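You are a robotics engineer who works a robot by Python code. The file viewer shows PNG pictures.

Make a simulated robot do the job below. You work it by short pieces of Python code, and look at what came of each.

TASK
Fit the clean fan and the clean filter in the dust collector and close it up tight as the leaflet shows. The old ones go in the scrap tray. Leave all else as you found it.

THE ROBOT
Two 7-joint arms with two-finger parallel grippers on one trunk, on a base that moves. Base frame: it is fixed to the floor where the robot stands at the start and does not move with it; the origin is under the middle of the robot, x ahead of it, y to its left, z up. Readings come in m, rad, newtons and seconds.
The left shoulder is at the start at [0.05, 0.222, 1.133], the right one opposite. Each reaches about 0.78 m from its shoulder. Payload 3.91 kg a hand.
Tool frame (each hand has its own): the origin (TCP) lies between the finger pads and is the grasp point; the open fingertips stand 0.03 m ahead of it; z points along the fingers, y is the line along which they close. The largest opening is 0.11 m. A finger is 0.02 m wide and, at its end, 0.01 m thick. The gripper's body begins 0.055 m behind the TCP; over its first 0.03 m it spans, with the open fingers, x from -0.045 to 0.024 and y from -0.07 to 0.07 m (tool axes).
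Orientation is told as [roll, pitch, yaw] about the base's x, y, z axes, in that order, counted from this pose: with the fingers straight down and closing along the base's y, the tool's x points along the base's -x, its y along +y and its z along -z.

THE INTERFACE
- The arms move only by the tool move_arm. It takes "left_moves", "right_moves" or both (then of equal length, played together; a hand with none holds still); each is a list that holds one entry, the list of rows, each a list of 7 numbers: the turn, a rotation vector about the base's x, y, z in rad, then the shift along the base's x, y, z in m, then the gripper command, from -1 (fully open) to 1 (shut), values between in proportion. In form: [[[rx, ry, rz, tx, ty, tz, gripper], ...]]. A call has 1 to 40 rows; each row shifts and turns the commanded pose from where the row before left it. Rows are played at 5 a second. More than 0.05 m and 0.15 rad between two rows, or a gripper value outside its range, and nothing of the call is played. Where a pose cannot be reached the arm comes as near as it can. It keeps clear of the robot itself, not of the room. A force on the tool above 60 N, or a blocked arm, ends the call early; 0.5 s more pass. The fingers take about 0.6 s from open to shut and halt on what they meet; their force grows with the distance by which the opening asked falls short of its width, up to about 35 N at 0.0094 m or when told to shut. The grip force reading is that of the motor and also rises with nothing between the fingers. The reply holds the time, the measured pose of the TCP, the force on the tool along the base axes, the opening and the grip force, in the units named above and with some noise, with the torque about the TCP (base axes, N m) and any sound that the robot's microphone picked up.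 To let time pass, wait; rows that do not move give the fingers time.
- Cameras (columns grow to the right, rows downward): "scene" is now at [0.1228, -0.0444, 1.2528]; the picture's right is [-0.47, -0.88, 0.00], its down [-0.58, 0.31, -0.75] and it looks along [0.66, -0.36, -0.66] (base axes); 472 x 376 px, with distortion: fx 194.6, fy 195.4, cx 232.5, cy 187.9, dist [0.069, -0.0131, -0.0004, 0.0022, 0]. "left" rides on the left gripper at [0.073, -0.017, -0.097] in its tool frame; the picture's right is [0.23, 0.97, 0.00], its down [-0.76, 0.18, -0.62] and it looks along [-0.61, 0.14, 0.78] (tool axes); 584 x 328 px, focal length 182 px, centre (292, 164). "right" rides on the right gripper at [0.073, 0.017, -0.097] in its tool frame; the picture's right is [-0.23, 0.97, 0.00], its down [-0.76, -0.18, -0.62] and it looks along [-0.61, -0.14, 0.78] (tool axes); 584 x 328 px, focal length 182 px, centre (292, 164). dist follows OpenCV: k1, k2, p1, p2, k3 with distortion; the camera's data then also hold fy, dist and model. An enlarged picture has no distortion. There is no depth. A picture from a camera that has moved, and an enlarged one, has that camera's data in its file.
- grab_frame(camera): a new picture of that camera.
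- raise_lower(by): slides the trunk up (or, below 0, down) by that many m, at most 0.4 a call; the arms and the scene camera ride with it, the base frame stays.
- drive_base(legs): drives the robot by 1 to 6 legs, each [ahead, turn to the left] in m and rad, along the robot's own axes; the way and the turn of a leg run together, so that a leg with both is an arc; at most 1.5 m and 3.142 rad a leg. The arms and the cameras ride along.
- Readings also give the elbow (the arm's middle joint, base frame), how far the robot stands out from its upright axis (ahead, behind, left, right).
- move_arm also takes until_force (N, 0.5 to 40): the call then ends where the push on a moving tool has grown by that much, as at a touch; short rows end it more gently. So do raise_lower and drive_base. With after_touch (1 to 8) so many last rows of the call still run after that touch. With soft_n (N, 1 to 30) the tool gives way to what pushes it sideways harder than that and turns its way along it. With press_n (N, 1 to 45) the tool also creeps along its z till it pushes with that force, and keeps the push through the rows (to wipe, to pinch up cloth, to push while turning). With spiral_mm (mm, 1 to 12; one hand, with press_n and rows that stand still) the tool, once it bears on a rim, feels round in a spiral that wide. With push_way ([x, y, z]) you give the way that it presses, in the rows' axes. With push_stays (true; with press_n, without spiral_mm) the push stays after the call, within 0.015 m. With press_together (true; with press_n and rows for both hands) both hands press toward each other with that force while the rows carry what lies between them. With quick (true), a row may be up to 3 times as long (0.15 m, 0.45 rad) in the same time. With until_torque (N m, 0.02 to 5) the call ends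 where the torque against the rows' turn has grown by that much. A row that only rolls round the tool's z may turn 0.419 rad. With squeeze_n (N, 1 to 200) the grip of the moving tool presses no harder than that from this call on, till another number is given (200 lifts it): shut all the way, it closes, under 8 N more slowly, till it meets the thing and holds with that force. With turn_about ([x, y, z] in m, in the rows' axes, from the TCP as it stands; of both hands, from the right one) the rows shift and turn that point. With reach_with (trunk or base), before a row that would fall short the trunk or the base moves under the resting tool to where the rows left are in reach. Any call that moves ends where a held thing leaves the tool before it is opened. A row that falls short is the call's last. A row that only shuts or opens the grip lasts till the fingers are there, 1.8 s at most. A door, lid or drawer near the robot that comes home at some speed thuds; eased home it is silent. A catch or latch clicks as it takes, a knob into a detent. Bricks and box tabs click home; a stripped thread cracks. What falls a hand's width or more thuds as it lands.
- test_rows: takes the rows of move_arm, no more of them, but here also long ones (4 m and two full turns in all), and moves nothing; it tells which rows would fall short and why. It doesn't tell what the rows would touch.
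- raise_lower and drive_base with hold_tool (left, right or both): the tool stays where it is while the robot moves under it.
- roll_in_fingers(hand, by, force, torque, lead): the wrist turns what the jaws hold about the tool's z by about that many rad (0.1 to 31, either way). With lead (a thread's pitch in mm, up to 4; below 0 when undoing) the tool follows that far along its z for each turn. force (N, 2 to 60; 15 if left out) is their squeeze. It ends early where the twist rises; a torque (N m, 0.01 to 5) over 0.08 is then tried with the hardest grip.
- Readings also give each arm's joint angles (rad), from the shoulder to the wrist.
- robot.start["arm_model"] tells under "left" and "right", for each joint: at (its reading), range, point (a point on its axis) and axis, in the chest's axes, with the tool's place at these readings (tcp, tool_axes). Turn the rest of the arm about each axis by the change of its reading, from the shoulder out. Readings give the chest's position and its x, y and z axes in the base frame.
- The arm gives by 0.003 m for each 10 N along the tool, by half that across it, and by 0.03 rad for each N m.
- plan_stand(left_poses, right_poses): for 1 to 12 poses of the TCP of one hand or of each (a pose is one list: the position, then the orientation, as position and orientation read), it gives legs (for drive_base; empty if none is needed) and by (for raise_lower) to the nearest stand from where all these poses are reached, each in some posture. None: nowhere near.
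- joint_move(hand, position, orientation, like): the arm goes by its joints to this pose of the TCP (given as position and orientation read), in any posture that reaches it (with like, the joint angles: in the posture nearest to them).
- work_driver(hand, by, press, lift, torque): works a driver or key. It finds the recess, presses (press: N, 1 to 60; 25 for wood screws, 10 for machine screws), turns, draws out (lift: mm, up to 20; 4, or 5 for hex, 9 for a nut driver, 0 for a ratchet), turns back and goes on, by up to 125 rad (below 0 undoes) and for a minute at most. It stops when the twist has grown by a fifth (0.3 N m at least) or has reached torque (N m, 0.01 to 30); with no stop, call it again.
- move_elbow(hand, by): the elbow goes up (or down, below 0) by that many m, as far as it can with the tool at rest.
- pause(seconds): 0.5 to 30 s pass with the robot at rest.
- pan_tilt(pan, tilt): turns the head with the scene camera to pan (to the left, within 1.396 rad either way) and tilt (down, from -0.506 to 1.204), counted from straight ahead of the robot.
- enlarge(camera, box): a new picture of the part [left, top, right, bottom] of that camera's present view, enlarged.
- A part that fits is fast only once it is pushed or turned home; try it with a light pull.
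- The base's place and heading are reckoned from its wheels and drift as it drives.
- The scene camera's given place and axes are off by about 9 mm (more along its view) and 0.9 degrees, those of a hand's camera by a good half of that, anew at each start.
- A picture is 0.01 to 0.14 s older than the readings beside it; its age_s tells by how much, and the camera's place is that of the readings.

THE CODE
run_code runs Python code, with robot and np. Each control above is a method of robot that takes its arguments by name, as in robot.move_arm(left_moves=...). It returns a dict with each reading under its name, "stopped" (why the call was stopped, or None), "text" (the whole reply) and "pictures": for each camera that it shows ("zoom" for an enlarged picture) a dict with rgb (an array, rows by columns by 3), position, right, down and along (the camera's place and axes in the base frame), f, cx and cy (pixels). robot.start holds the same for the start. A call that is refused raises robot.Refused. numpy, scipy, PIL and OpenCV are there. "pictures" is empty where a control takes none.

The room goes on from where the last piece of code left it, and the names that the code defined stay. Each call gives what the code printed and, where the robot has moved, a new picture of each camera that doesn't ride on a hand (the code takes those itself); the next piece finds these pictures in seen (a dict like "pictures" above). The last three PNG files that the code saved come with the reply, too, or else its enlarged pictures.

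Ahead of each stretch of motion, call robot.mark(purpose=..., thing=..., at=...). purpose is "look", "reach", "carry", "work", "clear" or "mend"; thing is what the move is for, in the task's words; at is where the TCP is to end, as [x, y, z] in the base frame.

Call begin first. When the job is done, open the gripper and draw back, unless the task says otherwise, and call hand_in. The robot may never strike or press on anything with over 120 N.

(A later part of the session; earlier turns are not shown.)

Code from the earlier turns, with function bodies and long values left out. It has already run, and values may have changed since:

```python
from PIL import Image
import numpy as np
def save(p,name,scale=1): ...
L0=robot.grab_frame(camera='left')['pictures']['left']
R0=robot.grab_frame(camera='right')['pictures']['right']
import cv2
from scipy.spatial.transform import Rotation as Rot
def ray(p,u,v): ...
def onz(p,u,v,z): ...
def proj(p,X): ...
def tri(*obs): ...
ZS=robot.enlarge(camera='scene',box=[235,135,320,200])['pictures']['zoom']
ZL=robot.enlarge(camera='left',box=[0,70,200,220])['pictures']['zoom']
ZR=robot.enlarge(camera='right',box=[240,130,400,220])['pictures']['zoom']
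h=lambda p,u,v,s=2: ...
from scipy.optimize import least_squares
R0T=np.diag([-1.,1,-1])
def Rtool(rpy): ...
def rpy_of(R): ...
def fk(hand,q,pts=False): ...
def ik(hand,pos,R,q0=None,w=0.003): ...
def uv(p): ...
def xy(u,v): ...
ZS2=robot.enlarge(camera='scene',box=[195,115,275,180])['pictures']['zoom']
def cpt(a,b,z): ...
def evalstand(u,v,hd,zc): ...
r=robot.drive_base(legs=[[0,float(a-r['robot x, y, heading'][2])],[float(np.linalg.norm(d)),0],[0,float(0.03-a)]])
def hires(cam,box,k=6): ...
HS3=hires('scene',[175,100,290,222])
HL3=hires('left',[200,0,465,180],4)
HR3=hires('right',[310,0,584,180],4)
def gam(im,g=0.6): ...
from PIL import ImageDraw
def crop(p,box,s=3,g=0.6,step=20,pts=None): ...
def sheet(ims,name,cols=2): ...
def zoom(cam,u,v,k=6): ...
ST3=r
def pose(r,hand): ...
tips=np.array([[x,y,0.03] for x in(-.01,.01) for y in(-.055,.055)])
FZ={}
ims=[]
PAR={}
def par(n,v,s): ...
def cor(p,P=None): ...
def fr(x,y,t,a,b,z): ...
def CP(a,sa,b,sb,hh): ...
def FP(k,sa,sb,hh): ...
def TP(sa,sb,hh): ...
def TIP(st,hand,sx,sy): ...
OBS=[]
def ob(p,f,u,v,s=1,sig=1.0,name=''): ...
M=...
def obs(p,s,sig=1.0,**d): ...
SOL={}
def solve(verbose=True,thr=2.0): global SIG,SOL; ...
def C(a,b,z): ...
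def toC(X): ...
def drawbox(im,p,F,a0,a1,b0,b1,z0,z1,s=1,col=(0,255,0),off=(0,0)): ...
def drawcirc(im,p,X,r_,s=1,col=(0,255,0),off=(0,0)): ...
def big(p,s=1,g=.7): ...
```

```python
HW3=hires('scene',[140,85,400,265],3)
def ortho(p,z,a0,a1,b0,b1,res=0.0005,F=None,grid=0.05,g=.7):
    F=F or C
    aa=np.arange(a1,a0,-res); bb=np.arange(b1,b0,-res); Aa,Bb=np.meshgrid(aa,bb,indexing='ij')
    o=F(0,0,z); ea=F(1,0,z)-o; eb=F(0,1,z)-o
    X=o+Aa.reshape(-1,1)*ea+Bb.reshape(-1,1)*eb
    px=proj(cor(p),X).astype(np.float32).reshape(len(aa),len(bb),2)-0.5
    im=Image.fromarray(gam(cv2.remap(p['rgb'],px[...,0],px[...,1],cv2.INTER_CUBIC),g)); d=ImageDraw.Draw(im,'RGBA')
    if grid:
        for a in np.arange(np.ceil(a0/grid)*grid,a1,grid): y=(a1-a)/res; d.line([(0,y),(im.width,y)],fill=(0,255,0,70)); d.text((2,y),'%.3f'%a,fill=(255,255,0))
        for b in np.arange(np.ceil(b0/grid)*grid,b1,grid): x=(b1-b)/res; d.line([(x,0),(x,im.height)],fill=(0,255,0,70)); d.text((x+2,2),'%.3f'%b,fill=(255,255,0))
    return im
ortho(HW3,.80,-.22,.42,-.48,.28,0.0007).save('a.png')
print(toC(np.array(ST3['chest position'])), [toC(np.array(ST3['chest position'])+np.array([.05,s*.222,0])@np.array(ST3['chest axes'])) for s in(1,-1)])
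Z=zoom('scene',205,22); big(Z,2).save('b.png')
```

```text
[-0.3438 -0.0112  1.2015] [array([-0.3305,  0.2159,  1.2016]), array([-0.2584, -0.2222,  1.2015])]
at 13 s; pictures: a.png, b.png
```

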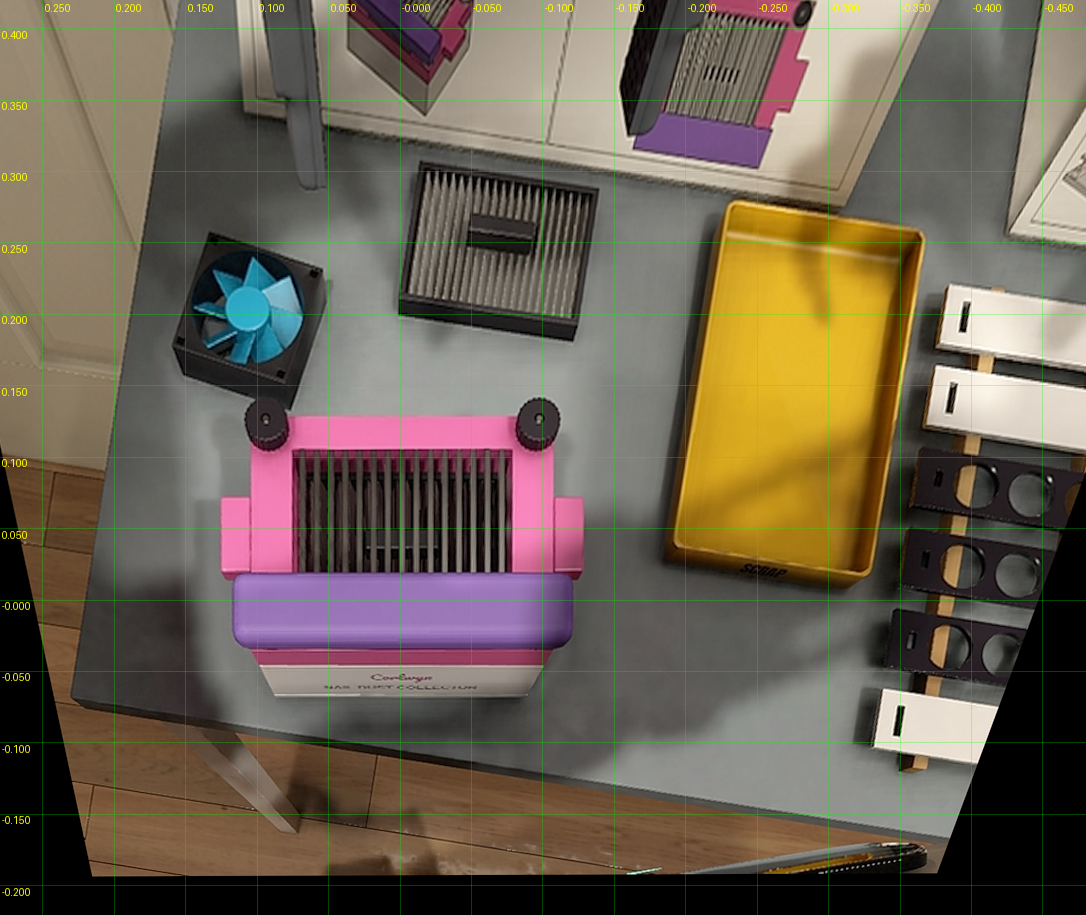

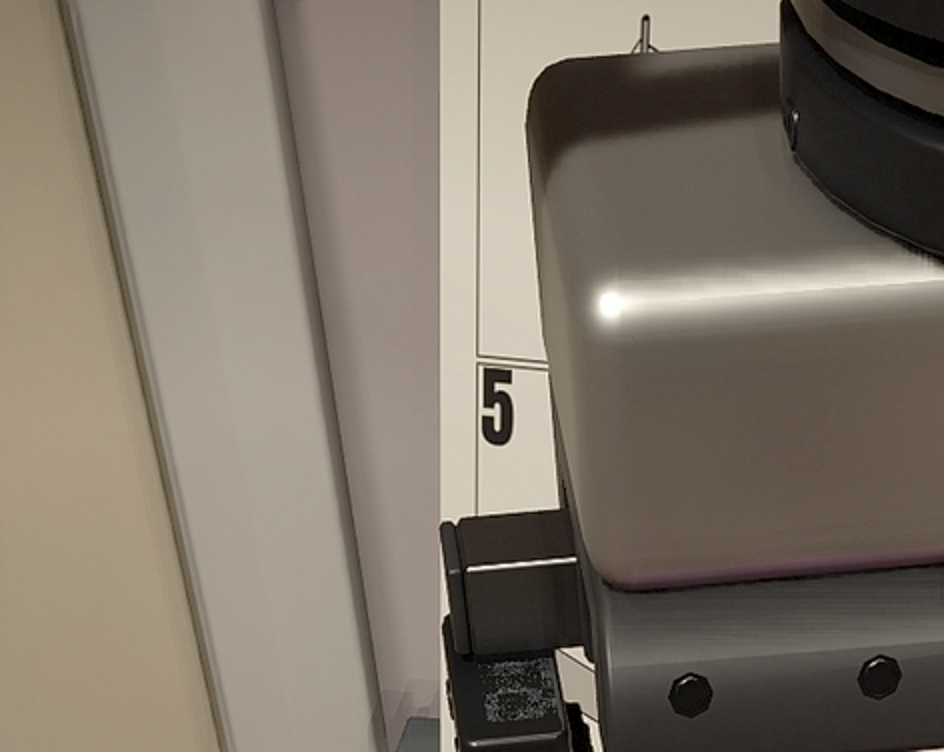

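```python
from scipy.interpolate import PchipInterpolator
ST=ST3; GR={'left':-1.,'right':-1.}
def gw(w): return float(np.clip(1-2*w/0.11,-1,1))
def RC(yaw_deg,roll_deg=0,pitch_deg=0,ca=None):
    ca=SOL['ca'] if ca is None else ca
    return Rot.from_euler('z',ca).as_matrix()@Rot.from_euler('xy',[roll_deg,pitch_deg],degrees=True).as_matrix()@Rot.from_euler('z',yaw_deg,degrees=True).as_matrix()@R0T
def dense(hand,wps,blend=0.03,start=None):
    p0,R0=start or pose(ST,hand); K=[(p0,R0,GR[hand])]
    for w in wps:
        K.append((K[-1][0] if w[0] is None else np.array(w[0],float),K[-1][1] if w[1] is None else w[1],K[-1][2] if len(w)<3 or w[2] is None else w[2]))
    P=[K[0][0]];Q=[Rot.from_matrix(K[0][1]).as_quat()];G=[K[0][2]];S=[0]
    for (pa,Ra,ga),(pb,Rb,gb) in zip(K,K[1:]):
        rv=Rot.from_matrix(Rb@Ra.T).as_rotvec(); L=max(np.linalg.norm(pb-pa),np.linalg.norm(rv)/3.2,abs(gb-ga)*0.01,1e-4); n=max(2,int(L/0.001))
        for t in np.linspace(0,1,n+1)[1:]:
            P.append(pa+(pb-pa)*t); q=Rot.from_matrix(Rot.from_rotvec(rv*t).as_matrix()@Ra).as_quat(); Q.append(q if q@Q[-1]>0 else -q); G.append(ga+(gb-ga)*t)
    X=np.c_[P,Q,G]; k=int(min(blend/0.001,len(X)-1))
    if k>1 and len(wps)>1:
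        Xp=np.r_[2*X[0]-X[k:0:-1],X,2*X[-1]-X[-2:-k-2:-1]]; ker=np.bartlett(2*k+1); ker/=ker.sum()
        X=np.stack([np.convolve(Xp[:,j],ker,'valid') for j in range(8)],1)
    return X
def sample(X,n):
    t=np.linspace(0,1,n+1); a=min(0.5,2.0/n); tt=np.linspace(0,1,2001); v=np.minimum(1,np.minimum(tt,1-tt)/a+0.15); s=np.r_[0,np.cumsum((v[1:]+v[:-1])/2)]; s/=s[-1]
    u=np.interp(t,tt,s)*(len(X)-1); Y=np.stack([np.interp(u,np.arange(len(X)),X[:,j]) for j in range(8)],1)
    Rr=Rot.from_quat(Y[:,3:7]); return np.c_[(Rr[1:]*Rr[:-1].inv()).as_rotvec(),np.diff(Y[:,:3],axis=0),np.clip(Y[1:,7],-1,1)]
def plan(left=None,right=None,v=0.04,w=0.14,blend=0.03,nmin=1):
    D={hd:dense(hd,wp,blend) for hd,wp in (('left',left),('right',right)) if wp}
    for n in range(nmin,200):
        rows={hd:sample(X,n) for hd,X in D.items()}
        if all(np.linalg.norm(r_[:,:3],axis=1).max()<=w and np.linalg.norm(r_[:,3:6],axis=1).max()<=v for r_ in rows.values()): return rows
def brief(r,hands=('left','right')):
    print('t=%.1f'%r['time'],'stopped:',r['stopped'])
    for hd in hands:
        p,R=pose(r,hd); e=Rot.from_matrix(Rot.from_euler('z',-SOL['ca']).as_matrix()@R@R0T.T).as_euler('zxy',degrees=True)
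        print(' ',hd,'C',toC(p),'yaw/roll/pitch',e.round(1),'w',r[hd+'_width'],'gf',r[hd+'_gripper_force'],'F',r[hd+'_contact_force'],'T',r[hd+'_ft_torque'],'q',np.round(r[hd+'_joint angles'],2))
    known=[k+':' for k in robot.start.keys()]
    for l in r['text'].split('\n'):
        if not any(l.startswith(k) for k in known): print('  >',l)
def play(rows,show=True,**kw):
    global ST
    n=len(next(iter(rows.values())))
    for i in range(0,n,40):
        ST=robot.move_arm(**{hd+'_moves':[np.array(r_)[i:i+40].tolist()] for hd,r_ in rows.items()},**kw)
        if ST['stopped']: break
    for hd,r_ in rows.items(): GR[hd]=float(r_[-1][6])
    if show: brief(ST,list(rows))
    return ST
def test(rows):
    print(len(next(iter(rows.values()))),'rows:',robot.test_rows(**{hd+'_moves':[np.array(r_)[:40].tolist()] for hd,r_ in rows.items()})['text'])
def go(left=None,right=None,v=0.04,w=0.14,blend=0.03,nmin=1,show=True,**kw): return play(plan(left,right,v,w,blend,nmin),show,**kw)
def mark(purpose,thing,at): robot.mark(purpose=purpose,thing=thing,at=[float(x) for x in at])
Rr_ear=RC(90,30); print(Rr_ear[:,2],toC(C(0,0,0)+Rr_ear[:,0]))
Pr_ear=C(0,-.0995,.866)-0.03*Rr_ear[:,2]
rows=plan(left=[(C(-.058,0,.975),RC(90),gw(.06))],right=[(Pr_ear-0.045*Rr_ear[:,2],Rr_ear,gw(.058))]); test(rows)
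```

```text
[ 0.0687  0.4953 -0.866 ] [-0.    -0.866 -0.5  ]
13 rows: every row is in reach
at 13 s; pictures: scene
```

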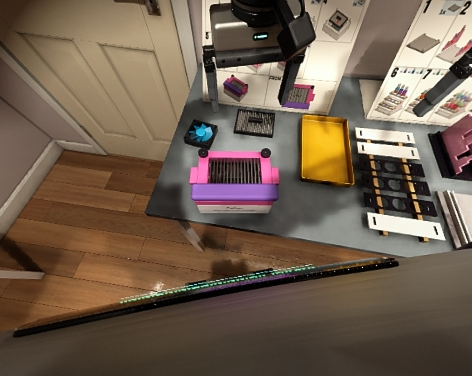

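```python
mark('reach','wrist rest (left) and lid ear to steady the dust collector (right)',C(-.058,0,.975))
r=play(rows); ST4=r
HL4=hires('left',[150,0,440,200],3); HR4=hires('right',[160,0,450,200],3)
for p,n in((HL4,'a.png'),(HR4,'b.png')):
    im=big(p,1.2); s=1.2
    drawbox(im,p,C,-.076,-.040,-.088,.088,.897,.916,s)
    drawbox(im,p,C,-.022,.022,-.088,-.106,.870,.880,s,(0,255,255)); drawbox(im,p,C,-.068,.068,-.088,.088,.858,.881,s,(255,255,0))
    for sa in(1,-1):
        for sb in(1,-1): drawcirc(im,p,C(sa*SOL['na'],sb*SOL['nb'],.894),.012,s,(255,0,0))
    im.save(n)
```

```text
t=16.4 stopped: None
  left C [-0.0576 -0.0001  0.9758] yaw/roll/pitch [90.2 -0.1  0.2] w 0.06 gf 0.1 F [0.2, -0.6, 0.2] T [-0.03, 0.01, 0.01] q [ 1.56  0.14 -1.68  2.   -1.63  1.47  0.13]
  right C [-0.0014 -0.1373  0.9311] yaw/roll/pitch [90.3 30.1  0.1] w 0.0584 gf 0.0 F [0.4, -0.9, 0.6] T [-0.02, -0.05, 0.01] q [ 0.26  1.09 -0.51  2.29  1.35 -1.27 -0.56]
  > left joints allow a turn about the tool's z of: [3.142, -2.793]
  > right joints allow a turn about the tool's z of: [3.665, -2.443]
at 16 s; pictures: scene, a.png, b.png
```

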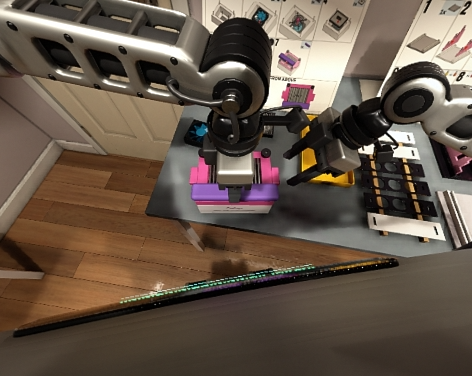

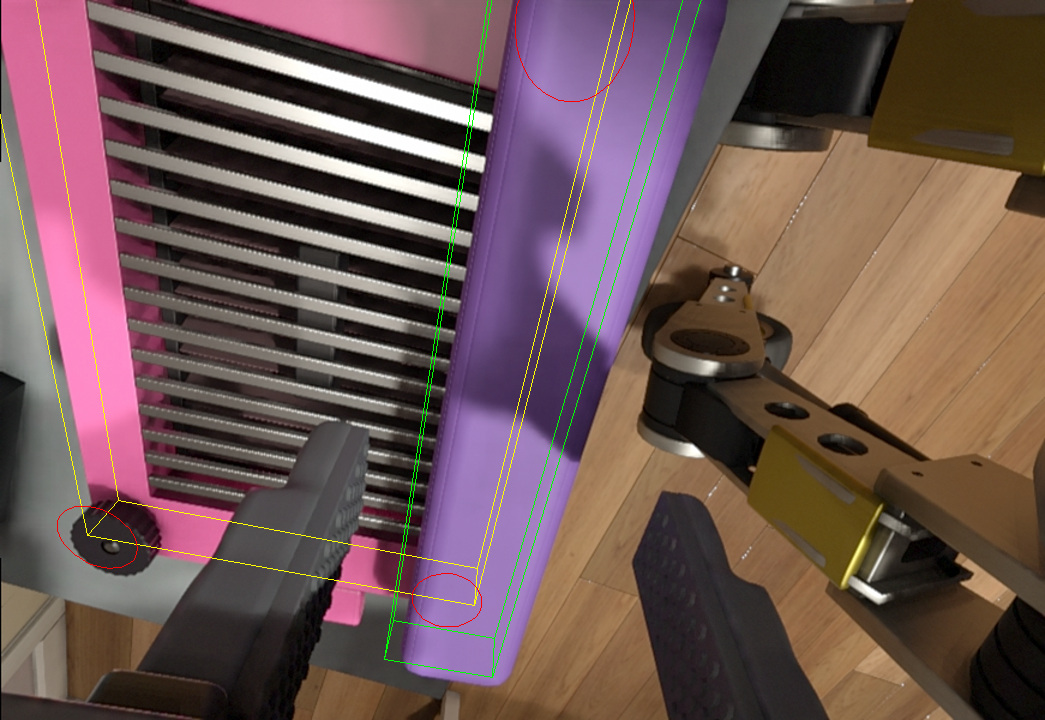

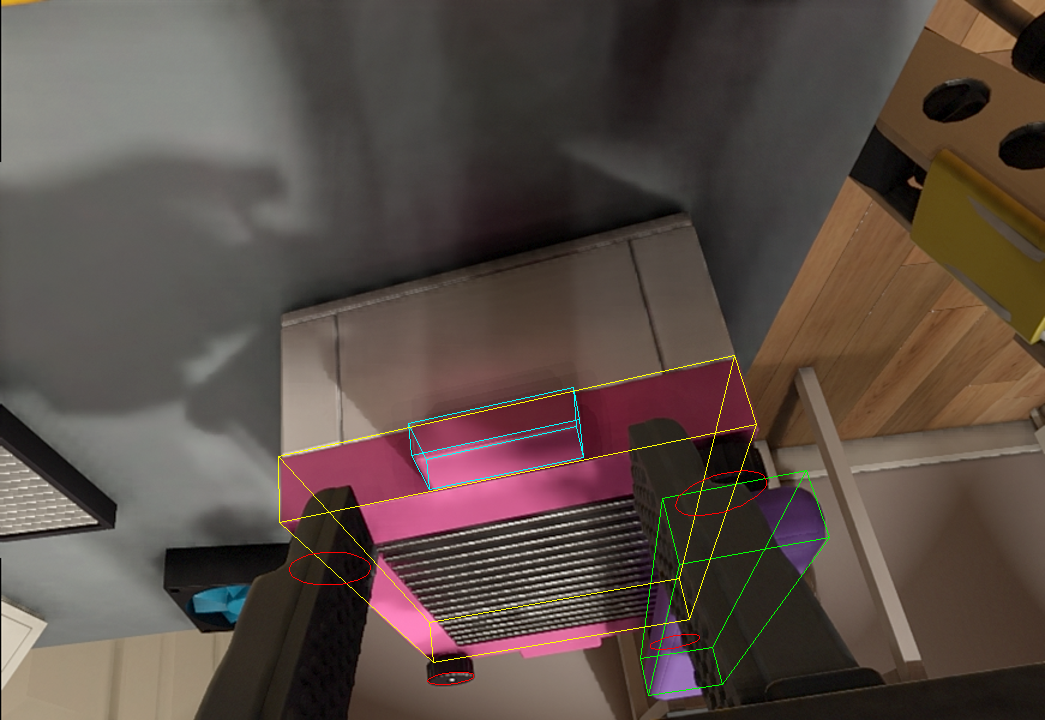

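```python
Lf=robot.grab_frame(camera='left'); print(Lf['text']); p=Lf['pictures']['left']; p['cam']='left'
for k in('position','right','down','along'): print(k,p[k],HL4[k])
P,R=pose(ST4,'left'); print(R.T@(p['position']-P), R.T@p['right'],R.T@p['along'])
P,R=pose(ST3,'left'); print(R.T@(HL3['position']-P), R.T@HL3['right'],R.T@HL3['along'])
print(ST4['text'])
im=big(p,2); s=2
drawbox(im,p,C,-.076,-.040,-.088,.088,.897,.916,s); drawbox(im,p,C,-.068,.068,-.088,.088,.858,.881,s,(255,255,0))
for sa in(1,-1):
    for sb in(1,-1): drawcirc(im,p,C(sa*SOL['na'],sb*SOL['nb'],.894),.012,s,(255,0,0))
for sx in(1,-1):
    for sy in(1,-1): drawcirc(im,p,TIP(ST4,'left',sx,sy)(SOL),.0005,s,(0,255,255))
drawbox(im,p,lambda a,b,z:fr(SOL['tx'],SOL['ty'],SOL['tth'],a,b,z),-.048,.048,-.062,.062,.8,.812,s)
drawbox(im,p,lambda a,b,z:fr(SOL['fx'],SOL['fyy'],SOL['fth'],a,b,z),-.04,.04,-.04,.04,.8,.824,s)
im.save('a.png')
HS4=hires('scene',[175,100,330,222]); p=HS4; s=1.2; im=big(p,s)
drawbox(im,p,C,-.076,-.040,-.088,.088,.897,.916,s); drawbox(im,p,C,-.068,.068,-.088,.088,.8,.881,s,(255,255,0))
for hd in('left','right'):
  for sx in(1,-1):
    for sy in(1,-1): drawcirc(im,p,TIP(ST4,hd,sx,sy)(SOL),.0005,s,(0,255,255))
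im.save('b.png')
```

```text
taken
position [ 0.5048 -0.5119  1.075 ] [ 0.5048 -0.5119  1.075 ]
right [-0.9957 -0.0936  0.0014] [-0.9957 -0.0936  0.0014]
down [-0.0723  0.7777  0.6244] [-0.0723  0.7777  0.6244]
along [-0.0595  0.6216 -0.781 ] [-0.0595  0.6216 -0.781 ]
[ 0.073  -0.0151 -0.0992] [0.2256 0.9743 0.0017] [-0.6089  0.1395  0.7808]
[ 0.0751 -0.0196 -0.099 ] [0.2258 0.9741 0.0009] [-0.6076  0.1402  0.7817]
time: 16.4
left_position: [0.4993, -0.4376, 0.9758]
left_orientation: [0.003, 0.001, 1.437]
left_contact_force: [0.2, -0.6, 0.2]
left_ft_torque: [-0.03, 0.01, 0.01]
left_width: 0.06
left_gripper_force: 0.1
left_joint angles: [1.559, 0.143, -1.681, 2.0, -1.627, 1.473, 0.129]
left_elbow: [0.5539, -0.1546, 1.1904]
right_position: [0.5362, -0.5812, 0.9311]
right_orientation: [-0.002, -0.525, 1.439]
right_contact_force: [0.4, -0.9, 0.6]
right_ft_torque: [-0.02, -0.05, 0.01]
right_width: 0.0584
right_gripper_force: 0.0
right_joint angles: [0.257, 1.086, -0.511, 2.288, 1.349, -1.267, -0.565]
right_elbow: [0.3339, -0.8865, 1.0619]
left joints allow a turn about the tool's z of: [3.142, -2.793]
right joints allow a turn about the tool's z of: [3.665, -2.443]
trunk travel left (down, up): [-0.443, 0.039]
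robot x, y, heading: [0.2143, -0.4087, 0.026]
stands out: [0.403, 0.293, 0.304, 0.554]
chest position: [0.2145, -0.4091, 1.2015]
chest axes: [[0.9997, 0.0257, -0.0001], [-0.0257, 0.9997, 0.0], [0.0, 0.0, 1.0]]
head pan, tilt: [-0.152, 1.098]
at 16 s; pictures: a.png, b.png
```

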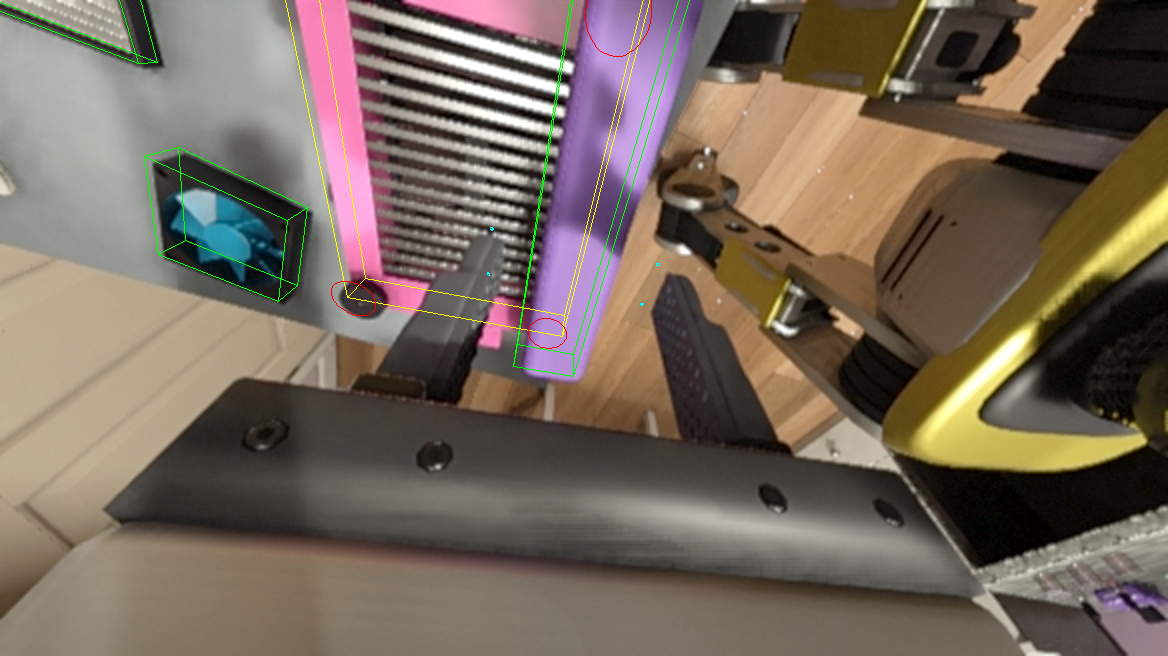

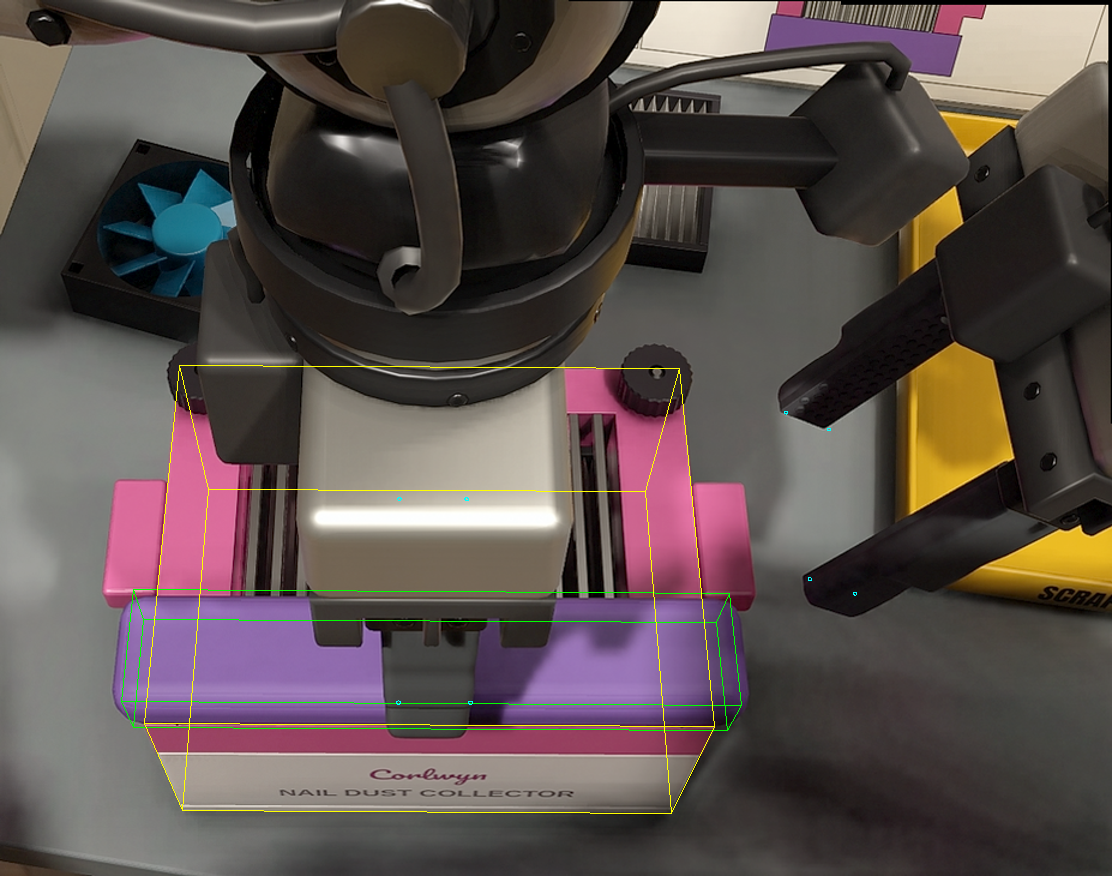

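```python
r=robot.pause(seconds=0.5); brief(r); print(r['chest position'],r['robot x, y, heading'])
def rel(st,p,hand):
    P,R=pose(st,hand); return R.T@(p['position']-P), R.T@p['right'],R.T@p['along']
for hd,a,b,c in(('left',L0,HL3,HL4),('right',R0,HR3,HR4)):
    p=robot.grab_frame(camera=hd)['pictures'][hd]
    print(hd); print(rel(robot.start,a,hd)); print(rel(ST3,b,hd)); print(rel(ST4,c,hd)); print(rel(r,p,hd), p['position'],c['position'])
for st in(robot.start,ST3,r):
    for hd in('left','right'):
        pp,RR=fk(hd,st[hd+'_joint angles']); A=np.array(st['chest axes']).T
        print(hd,np.array(st['chest position'])+A@pp-np.array(st[hd+'_position']))
print(HS3['position'],HS4['position'],HS3['along'],HS4['along'])
```

```text
t=16.9 stopped: None
  left C [-0.0579 -0.0003  0.9757] yaw/roll/pitch [90.1 -0.1  0.2] w 0.06 gf 0.0 F [0.2, -1.0, -1.0] T [0.02, 0.0, 0.01] q [ 1.56  0.14 -1.68  2.   -1.63  1.47  0.13]
  right C [-0.0014 -0.1373  0.9312] yaw/roll/pitch [90.3 30.1  0.1] w 0.0584 gf 0.1 F [-0.5, -0.1, 0.9] T [-0.02, -0.02, 0.01] q [ 0.26  1.09 -0.51  2.29  1.35 -1.27 -0.56]
  > left_mean force: [-0.05, 0.09, 0.07]
  > right_mean force: [0.28, 0.01, -0.45]
[0.2145, -0.4091, 1.2015] [0.2143, -0.4087, 0.026]
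left
(array([ 0.0736, -0.0181, -0.0983]), array([ 0.226 ,  0.974 , -0.0031]), array([-0.6063,  0.1433,  0.7823]))
(array([ 0.0751, -0.0196, -0.099 ]), array([0.2258, 0.9741, 0.0009]), array([-0.6076,  0.1402,  0.7817]))
(array([ 0.073 , -0.0151, -0.0992]), array([0.2256, 0.9743, 0.0017]), array([-0.6089,  0.1395,  0.7808]))
(array([ 0.0731, -0.015 , -0.0992]), array([0.2265, 0.9741, 0.0028]), array([-0.609 ,  0.1393,  0.7808])) [ 0.5043 -0.5121  1.0749] [ 0.5048 -0.5119  1.075 ]
right
(array([ 0.0724,  0.0169, -0.0979]), array([-0.2237,  0.9747, -0.0007]), array([-0.6071, -0.1388,  0.7823]))
(array([ 0.0732,  0.0178, -0.099 ]), array([-0.2275,  0.9738,  0.0008]), array([-0.6066, -0.1423,  0.7822]))
(array([ 0.0727,  0.0162, -0.0978]), array([-0.2299,  0.9732,  0.0004]), array([-0.6078, -0.1439,  0.781 ]))
(array([ 0.0728,  0.0163, -0.0978]), array([-0.2303,  0.9731,  0.0005]), array([-0.608 , -0.1442,  0.7807])) [ 0.5051 -0.69    0.9793] [ 0.5052 -0.69    0.9792]
left [-0.0004  0.0003  0.0006]
right [ 0.0012  0.0015 -0.0011]
left [ 0.0001 -0.001   0.0023]
right [-0.0001  0.0002  0.0016]
left [0.0001 0.0002 0.0008]
right [0.002  0.0001 0.0012]
[ 0.3226 -0.4169  1.2894] [ 0.3228 -0.4166  1.2894] [ 0.4518 -0.057  -0.8903] [ 0.4516 -0.0571 -0.8904]
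at 17 s; pictures: scene
```

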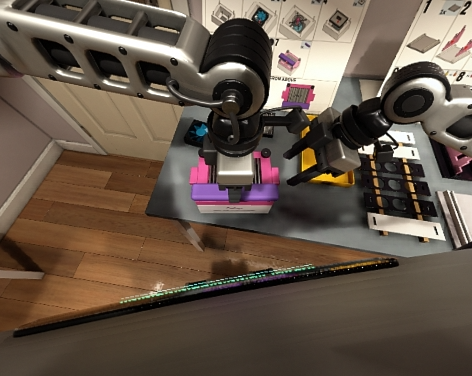

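```python
ST=r; ST4=r
NOM={'left':(np.array([.073,-.017,-.098]),Rot.from_matrix(np.array([[.226,.974,0],[-.762,.177,-.623],[-.607,.141,.782]]).T).as_matrix()),
     'right':(np.array([.073,.017,-.098]),Rot.from_matrix(np.array([[-.226,.974,0],[-.762,-.177,-.623],[-.607,-.141,.782]]).T).as_matrix())}
def bind(p,st):
    if p['cam'] in NOM: p['tool']=pose(st,p['cam'])
    return p
for p in(ZL,ZR): bind(p,robot.start)
for p in [HL3,HR3]+[v for k,v in FZ.items()]: bind(p,ST3)
for p in(HL4,HR4): bind(p,ST4)
USE_TCP=True
def cor(p,P=None):
    P=P or SOL; c=p['cam']
    if USE_TCP and 'tool' in p:
        t,R=p['tool']; pos=t+R@NOM[c][0]; Rc=R@NOM[c][1]
    else:
        Rc=Rot.from_matrix(np.array([p['right'],p['down'],p['along']]).T).as_matrix(); pos=np.array(p['position'])
    pos=pos+Rc@np.array([P[f'{c}_t{i}'] for i in range(3)])
    Rc=Rc@Rot.from_rotvec([P[f'{c}_r{i}'] for i in range(3)]).as_matrix()
    if p.get('epoch')==0:
        Rz=Rot.from_euler('z',P['dth']).as_matrix(); pos=Rz@pos+[P['dx'],P['dy'],0]; Rc=Rz@Rc
    q=dict(p); q.update(position=pos,right=Rc[:,0],down=Rc[:,1],along=Rc[:,2]); return q
HL4b=bind(hires('left',[50,0,300,190],4),ST4)
big(HL4b,1,.6).save('a.png'); big(HR4,1.2,.6).save('b.png')
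```

```text
at 17 s; pictures: a.png, b.png
```

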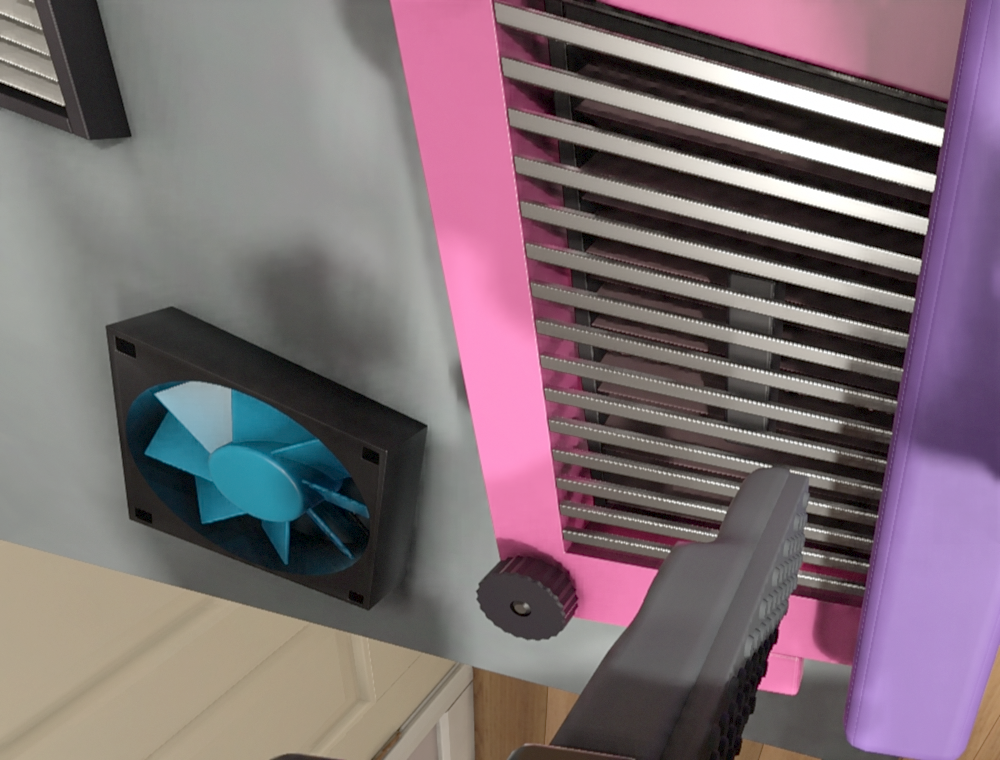

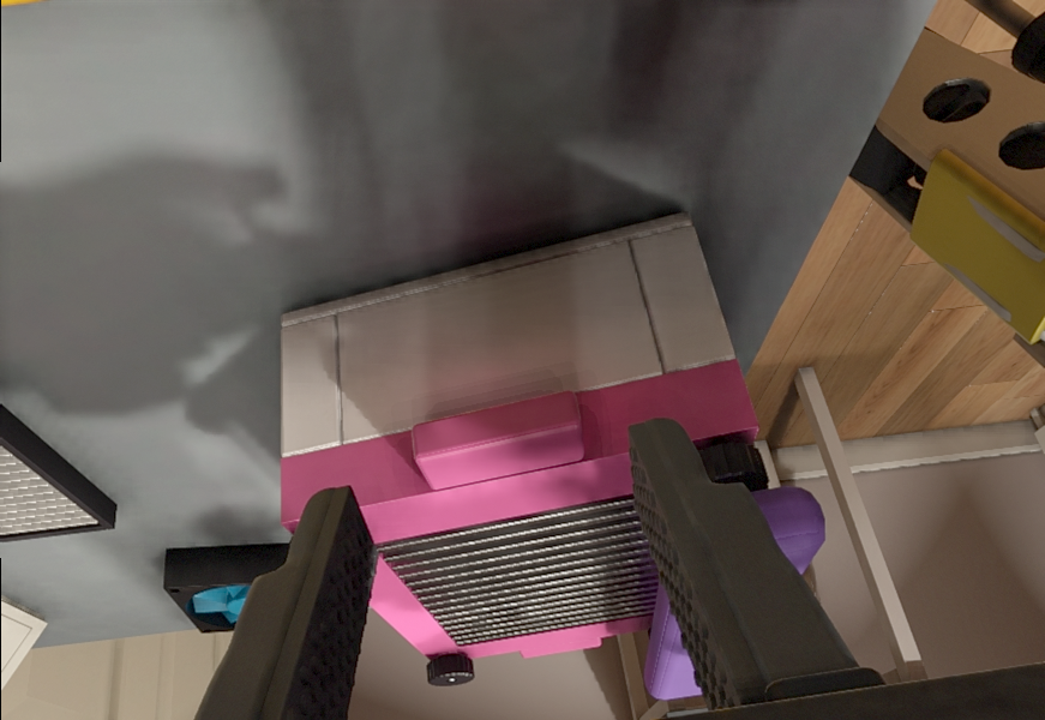

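```python
obs(HL4b,1,nBL=(520,607),wBL=(565,552),fpBR=(125,347),fpFR=(370,455),fpBL=(143,515),fpFL=(356,597),ftBR=(106,326),fbBR=(172,306),fbFR=(427,426),ftBL=(130,519),ftFL=(369,610),tbFL=(131,136),ttFL=(89,140))
obs(HR4,1.2,bBR=(282,315),bFR=(687,212),sBR=(281,458),sFR=(736,358),lBR=(282,523),lFR=(758,429),nBL=(451,680),wBL=(457,647),tbFL=(116,507),ttFL=(115,528),fbBR=(166,548),ftBR=(164,587))
ob(HS4,TIP(ST4,'right',1,-1),826,429,1.2,2,'rtipS')
ob(HL4,TIP(ST4,'left',1,-1),369,428,1.2,1.2,'ltA'); ob(HL4,TIP(ST4,'left',1,1),664,492,1.2,1.2,'ltB'); ob(HL4,TIP(ST4,'left',-1,1),632,560,1.2,1.2,'ltC')
ob(HR4,TIP(ST4,'right',1,-1),349,486,1.2,1.2,'rtA'); ob(HR4,TIP(ST4,'right',1,1),629,426,1.2,1.2,'rtB')
USE_TCP=False; solve(thr=3); USE_TCP=True; solve(thr=2.5)
```

```text
rms 1.8613464449402959
   tipleft0a [4.5 4.4]
   tipleft0b [3.7 5.6]
   tipright0a [-4.8  0.2]
   tipright0b [-5.4 -0.7]
   scene:ftFR [-3.8 -0.1]
   left:nBR [1.7 3.5]
   right:hub [-0.7  3.1]
   ltA [-12.5  -8. ]
   ltB [-9.1 -8.2]
   ltC [-7.  -6.4]
   rtB [ 6.3 -1.2]
scene_t0=-0.0088(0.9) scene_r0=-0.0118(1.3) scene_t1=0.0034(0.7) scene_r1=0.0082(1.7) scene_t2=0.0050(0.8) scene_r2=0.0030(1.3) left_t0=0.0025(0.4) left_r0=0.0016(1.4) left_t1=-0.0006(0.4) left_r1=-0.0018(1.5) left_t2=0.0058(0.5) left_r2=0.0013(1.1) right_t0=-0.0038(0.2) right_r0=-0.0097(1.4) right_t1=-0.0021(0.4) right_r1=0.0004(1.1) right_t2=0.0027(0.4) right_r2=-0.0013(0.7) dx=-0.0152(1.0) dy=-0.0056(1.2) dth=0.0092(2.0) fa=0.0095(0.1) fy=0.0019(0.2) fz=0.0306(0.5) cx=0.5545(0.2) cy=-0.4458(0.2) ca=-0.1349(1.5) zt=0.8012(0.5) A=0.0675(0.2) B=0.0874(0.2) hs=0.0575(0.3) hl=0.0804(0.4) na=0.0564(0.2) nb=0.0773(0.2) hn=0.0937(0.3) wa=0.0481(0.3) wb=0.0643(0.2) ea=0.0220(0.6) eb=0.1066(0.7) he=0.0786(1.4) fx=0.7489(0.5) fyy=-0.3700(0.5) fth=-0.4553(2.4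) fs=0.0397(0.1) fh=0.0238(0.2) fp=0.0350(0.1) hubh=0.0228(0.4) tx=0.7793(0.5) ty=-0.5443(0.4) tth=-0.2878(2.5) ta=0.0471(0.2) tb=0.0616(0.2) thh=0.0125(0.3)
rms 0.9664266235759728
   scene:ftFR [-3.7 -0.7]
   left:fpBL [1.2 2.2]
   right:hub [-0.7  2.5]
   right:ttBL [2.8 0.2]
   right:bBR [-2.2 -1.8]
   right:lFR [ 2.5 -0.6]
   right:sFR [-2.3  1.8]
   right:lFR [-2.5 -0.6]
scene_t0=-0.0087(0.9) scene_r0=-0.0083(1.3) scene_t1=0.0046(0.7) scene_r1=0.0072(1.6) scene_t2=0.0041(0.8) scene_r2=0.0026(1.3) left_t0=0.0010(0.2) left_r0=-0.0024(1.2) left_t1=-0.0018(0.3) left_r1=-0.0020(1.3) left_t2=0.0059(0.4) left_r2=-0.0056(1.0) right_t0=-0.0040(0.2) right_r0=-0.0109(1.4) right_t1=-0.0013(0.4) right_r1=-0.0029(1.0) right_t2=0.0010(0.4) right_r2=0.0014(0.6) dx=-0.0178(1.0) dy=-0.0036(1.3) dth=0.0100(2.1) fa=0.0094(0.1) fy=0.0012(0.1) fz=0.0299(0.4) cx=0.5550(0.2) cy=-0.4455(0.2) ca=-0.1374(1.4) zt=0.8005(0.5) A=0.0682(0.2) B=0.0878(0.2) hs=0.0582(0.3) hl=0.0811(0.3) na=0.0576(0.2) nb=0.0771(0.2) hn=0.0941(0.3) wa=0.0495(0.3) wb=0.0640(0.2) ea=0.0218(0.5) eb=0.1062(0.7) he=0.0794(1.3) fx=0.7514(0.5) fyy=-0.3692(0.4) fth=-0.4530(2.2) fs=0.0398(0.1) fh=0.0238(0.2) fp=0.0351(0.1) hubh=0.0227(0.4) tx=0.7825(0.5) ty=-0.5438(0.4) tth=-0.2855(2.6) ta=0.0474(0.3) tb=0.0617(0.2) thh=0.0124(0.3)
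at 17 s; pictures: none, as the robot has not moved
```

```python
from scipy.spatial import ConvexHull
def rbox(im,p,F,c,hs,rad,s=1,col=(0,255,0),off=(0,0)):
    sp=Rot.random(300,random_state=0).apply([0,0,1.])*rad
    pts=np.array([F(*(np.array(c)+np.array([sa,sb,sz])*(np.array(hs)-rad))) for sa in(1,-1) for sb in(1,-1) for sz in(1,-1)])
    px=(proj(cor(p),(pts[:,None]+sp[None]).reshape(-1,3))-off)*s; hv=ConvexHull(px).vertices
    ImageDraw.Draw(im).line([tuple(k) for k in px[np.r_[hv,hv[0]]]],fill=col)
ims=[]
for p,s in((HL4,.75),(HS3,.75),(ZS,1.3),(HR4,.75)):
    im=big(p,s); rbox(im,p,C,(-.0575,0,.907),(.0185,.092,.0095),.006,s); ims.append(im)
sheet(ims,'a.png')
```

```text
at 17 s; pictures: a.png
```

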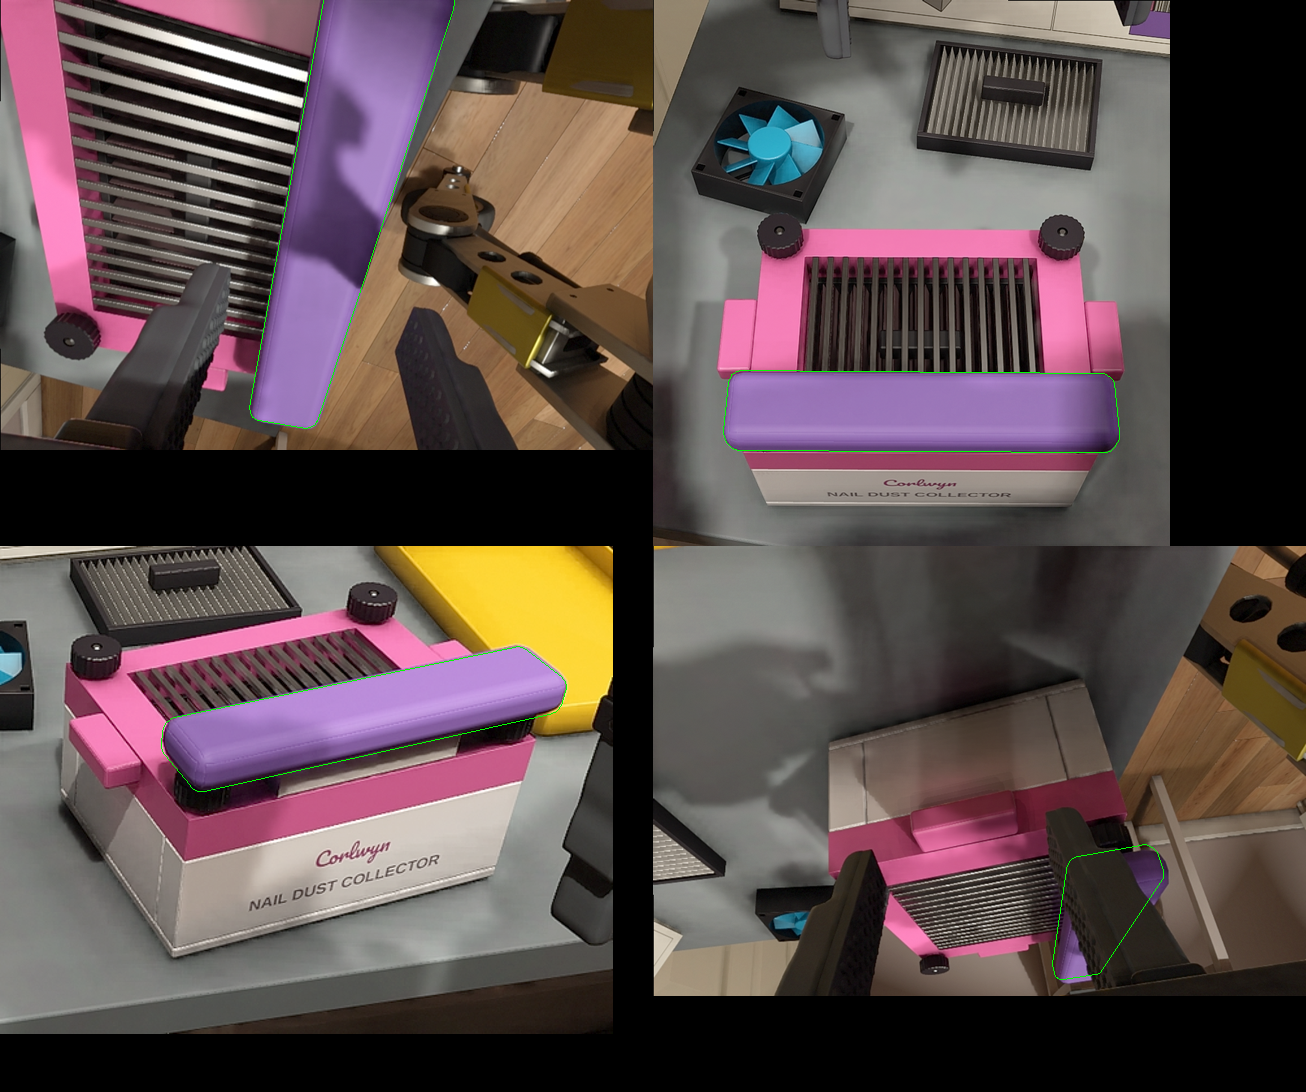

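```python
Rr_ear=RC(90,30); Pr_ear=C(0,-.0995,.8665)-0.03*Rr_ear[:,2]
Prest=C(-.0575,0,.924)
mark('reach','wrist rest (left) and lid ear (right)',Prest)
go(left=[(Prest,RC(90),gw(.054))],right=[(Pr_ear,Rr_ear,gw(.056))],v=0.018)
def grip(**k):
    kw={a:k.pop(a) for a in list(k) if a not in('left','right')}
    return play({hd:np.array([[0,0,0,0,0,0,g]]) for hd,g in k.items()},**kw)
if not ST['stopped']:
    grip(left=1,right=1,squeeze_n=30)
HS5=hires('scene',[175,120,330,222],4); big(HS5,1.6).save('a.png')
```

```text
t=18.3 stopped: None
  left C [-0.0569  0.0003  0.9256] yaw/roll/pitch [90.   0.1 -0.4] w 0.0539 gf 0.0 F [-0.6, -0.2, 0.1] T [0.01, -0.01, 0.01] q [ 1.47  0.13 -1.79  1.97 -1.76  1.4   0.13]
  right C [ 0.0017 -0.1126  0.8932] yaw/roll/pitch [89.6 30.1 -0.2] w 0.0563 gf 0.1 F [-0.1, -0.4, 0.2] T [-0.02, 0.02, 0.01] q [ 0.25  0.97 -0.61  2.22  1.2  -1.25 -0.56]
  > left joints allow a turn about the tool's z of: [3.142, -3.142]
  > right joints allow a turn about the tool's z of: [4.014, -2.443]
t=19.3 stopped: None
  left C [-0.057   0.0004  0.9257] yaw/roll/pitch [90.   0.1 -0.4] w 0.0373 gf 27.2 F [0.7, -1.9, -0.6] T [0.02, -0.02, -0.01] q [ 1.47  0.13 -1.79  1.97 -1.76  1.4   0.13]
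  right C [ 0.0009 -0.114   0.8928] yaw/roll/pitch [89.6 30.1 -0.1] w 0.0434 gf 27.5 F [-3.2, 0.3, -0.1] T [0.02, -0.01, -0.04] q [ 0.25  0.97 -0.62  2.22  1.2  -1.25 -0.56]
  > left_mean force: [0.21, -0.35, -0.22]
  > right_mean force: [-1.26, -0.28, 0.12]
  > left joints allow a turn about the tool's z of: [3.142, -3.142]
  > right joints allow a turn about the tool's z of: [4.014, -2.443]
at 19 s; pictures: scene, a.png
```

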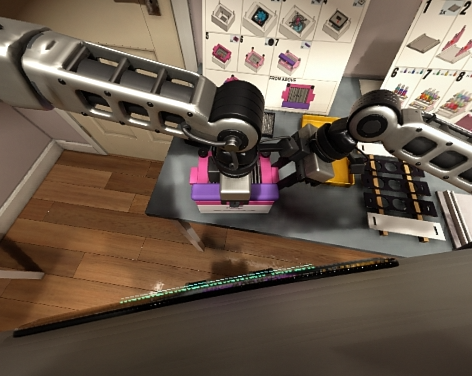

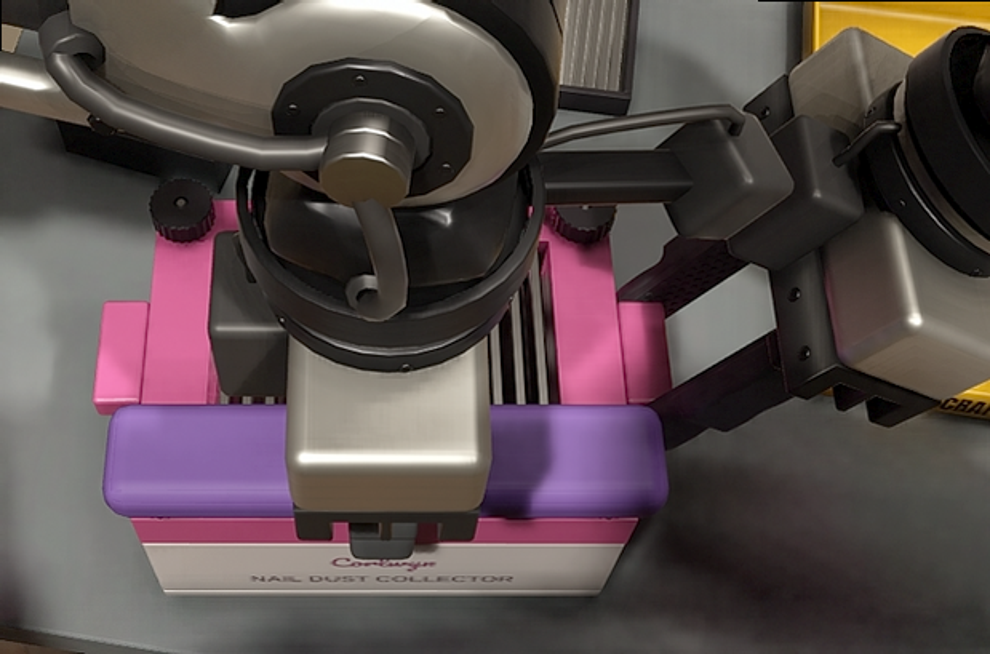

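```python
REC={}; REC['rest_in']=ST
HLrest=bind(hires('left',[150,0,440,200],3),ST)
P,R=pose(ST,'left')
mark('work','wrist rest',P+[0,0,.016])
go(left=[(P+[0,0,.016],R)],v=0.004,until_force=20)
big(bind(hires('right',[220,60,480,220],3),ST),1.4,.6).save('a.png')
```

```text
t=21.0 stopped: None
  left C [-0.0565 -0.0014  0.9413] yaw/roll/pitch [90.   0.1 -0.4] w 0.0373 gf 27.4 F [-0.1, -0.7, -0.4] T [0.0, -0.02, -0.02] q [ 1.5   0.13 -1.75  1.98 -1.72  1.43  0.14]
  > left joints allow a turn about the tool's z of: [3.142, -2.967]
  > heard: pop
at 21 s; pictures: scene, a.png
```

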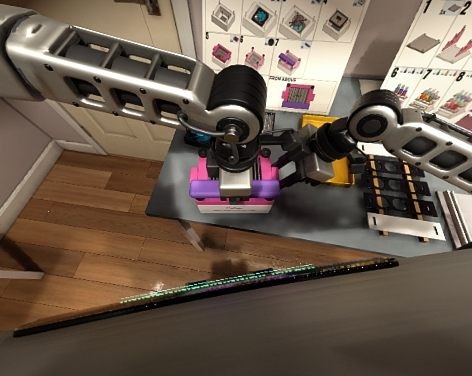

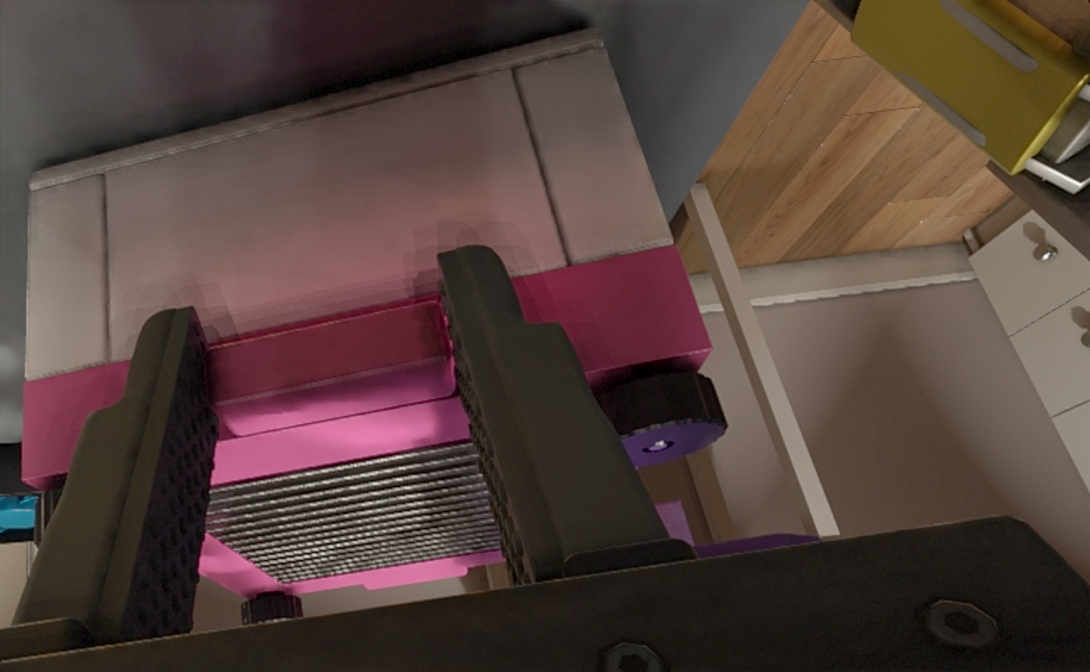

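```python
H=hires('scene',[235,0,345,112],6); big(H,1.7,.9).save('a.png')
Z=hires('scene',[185,165,290,215],6); big(Z,1.8,.6).save('b.png')
```

```text
at 21 s; pictures: a.png, b.png
```

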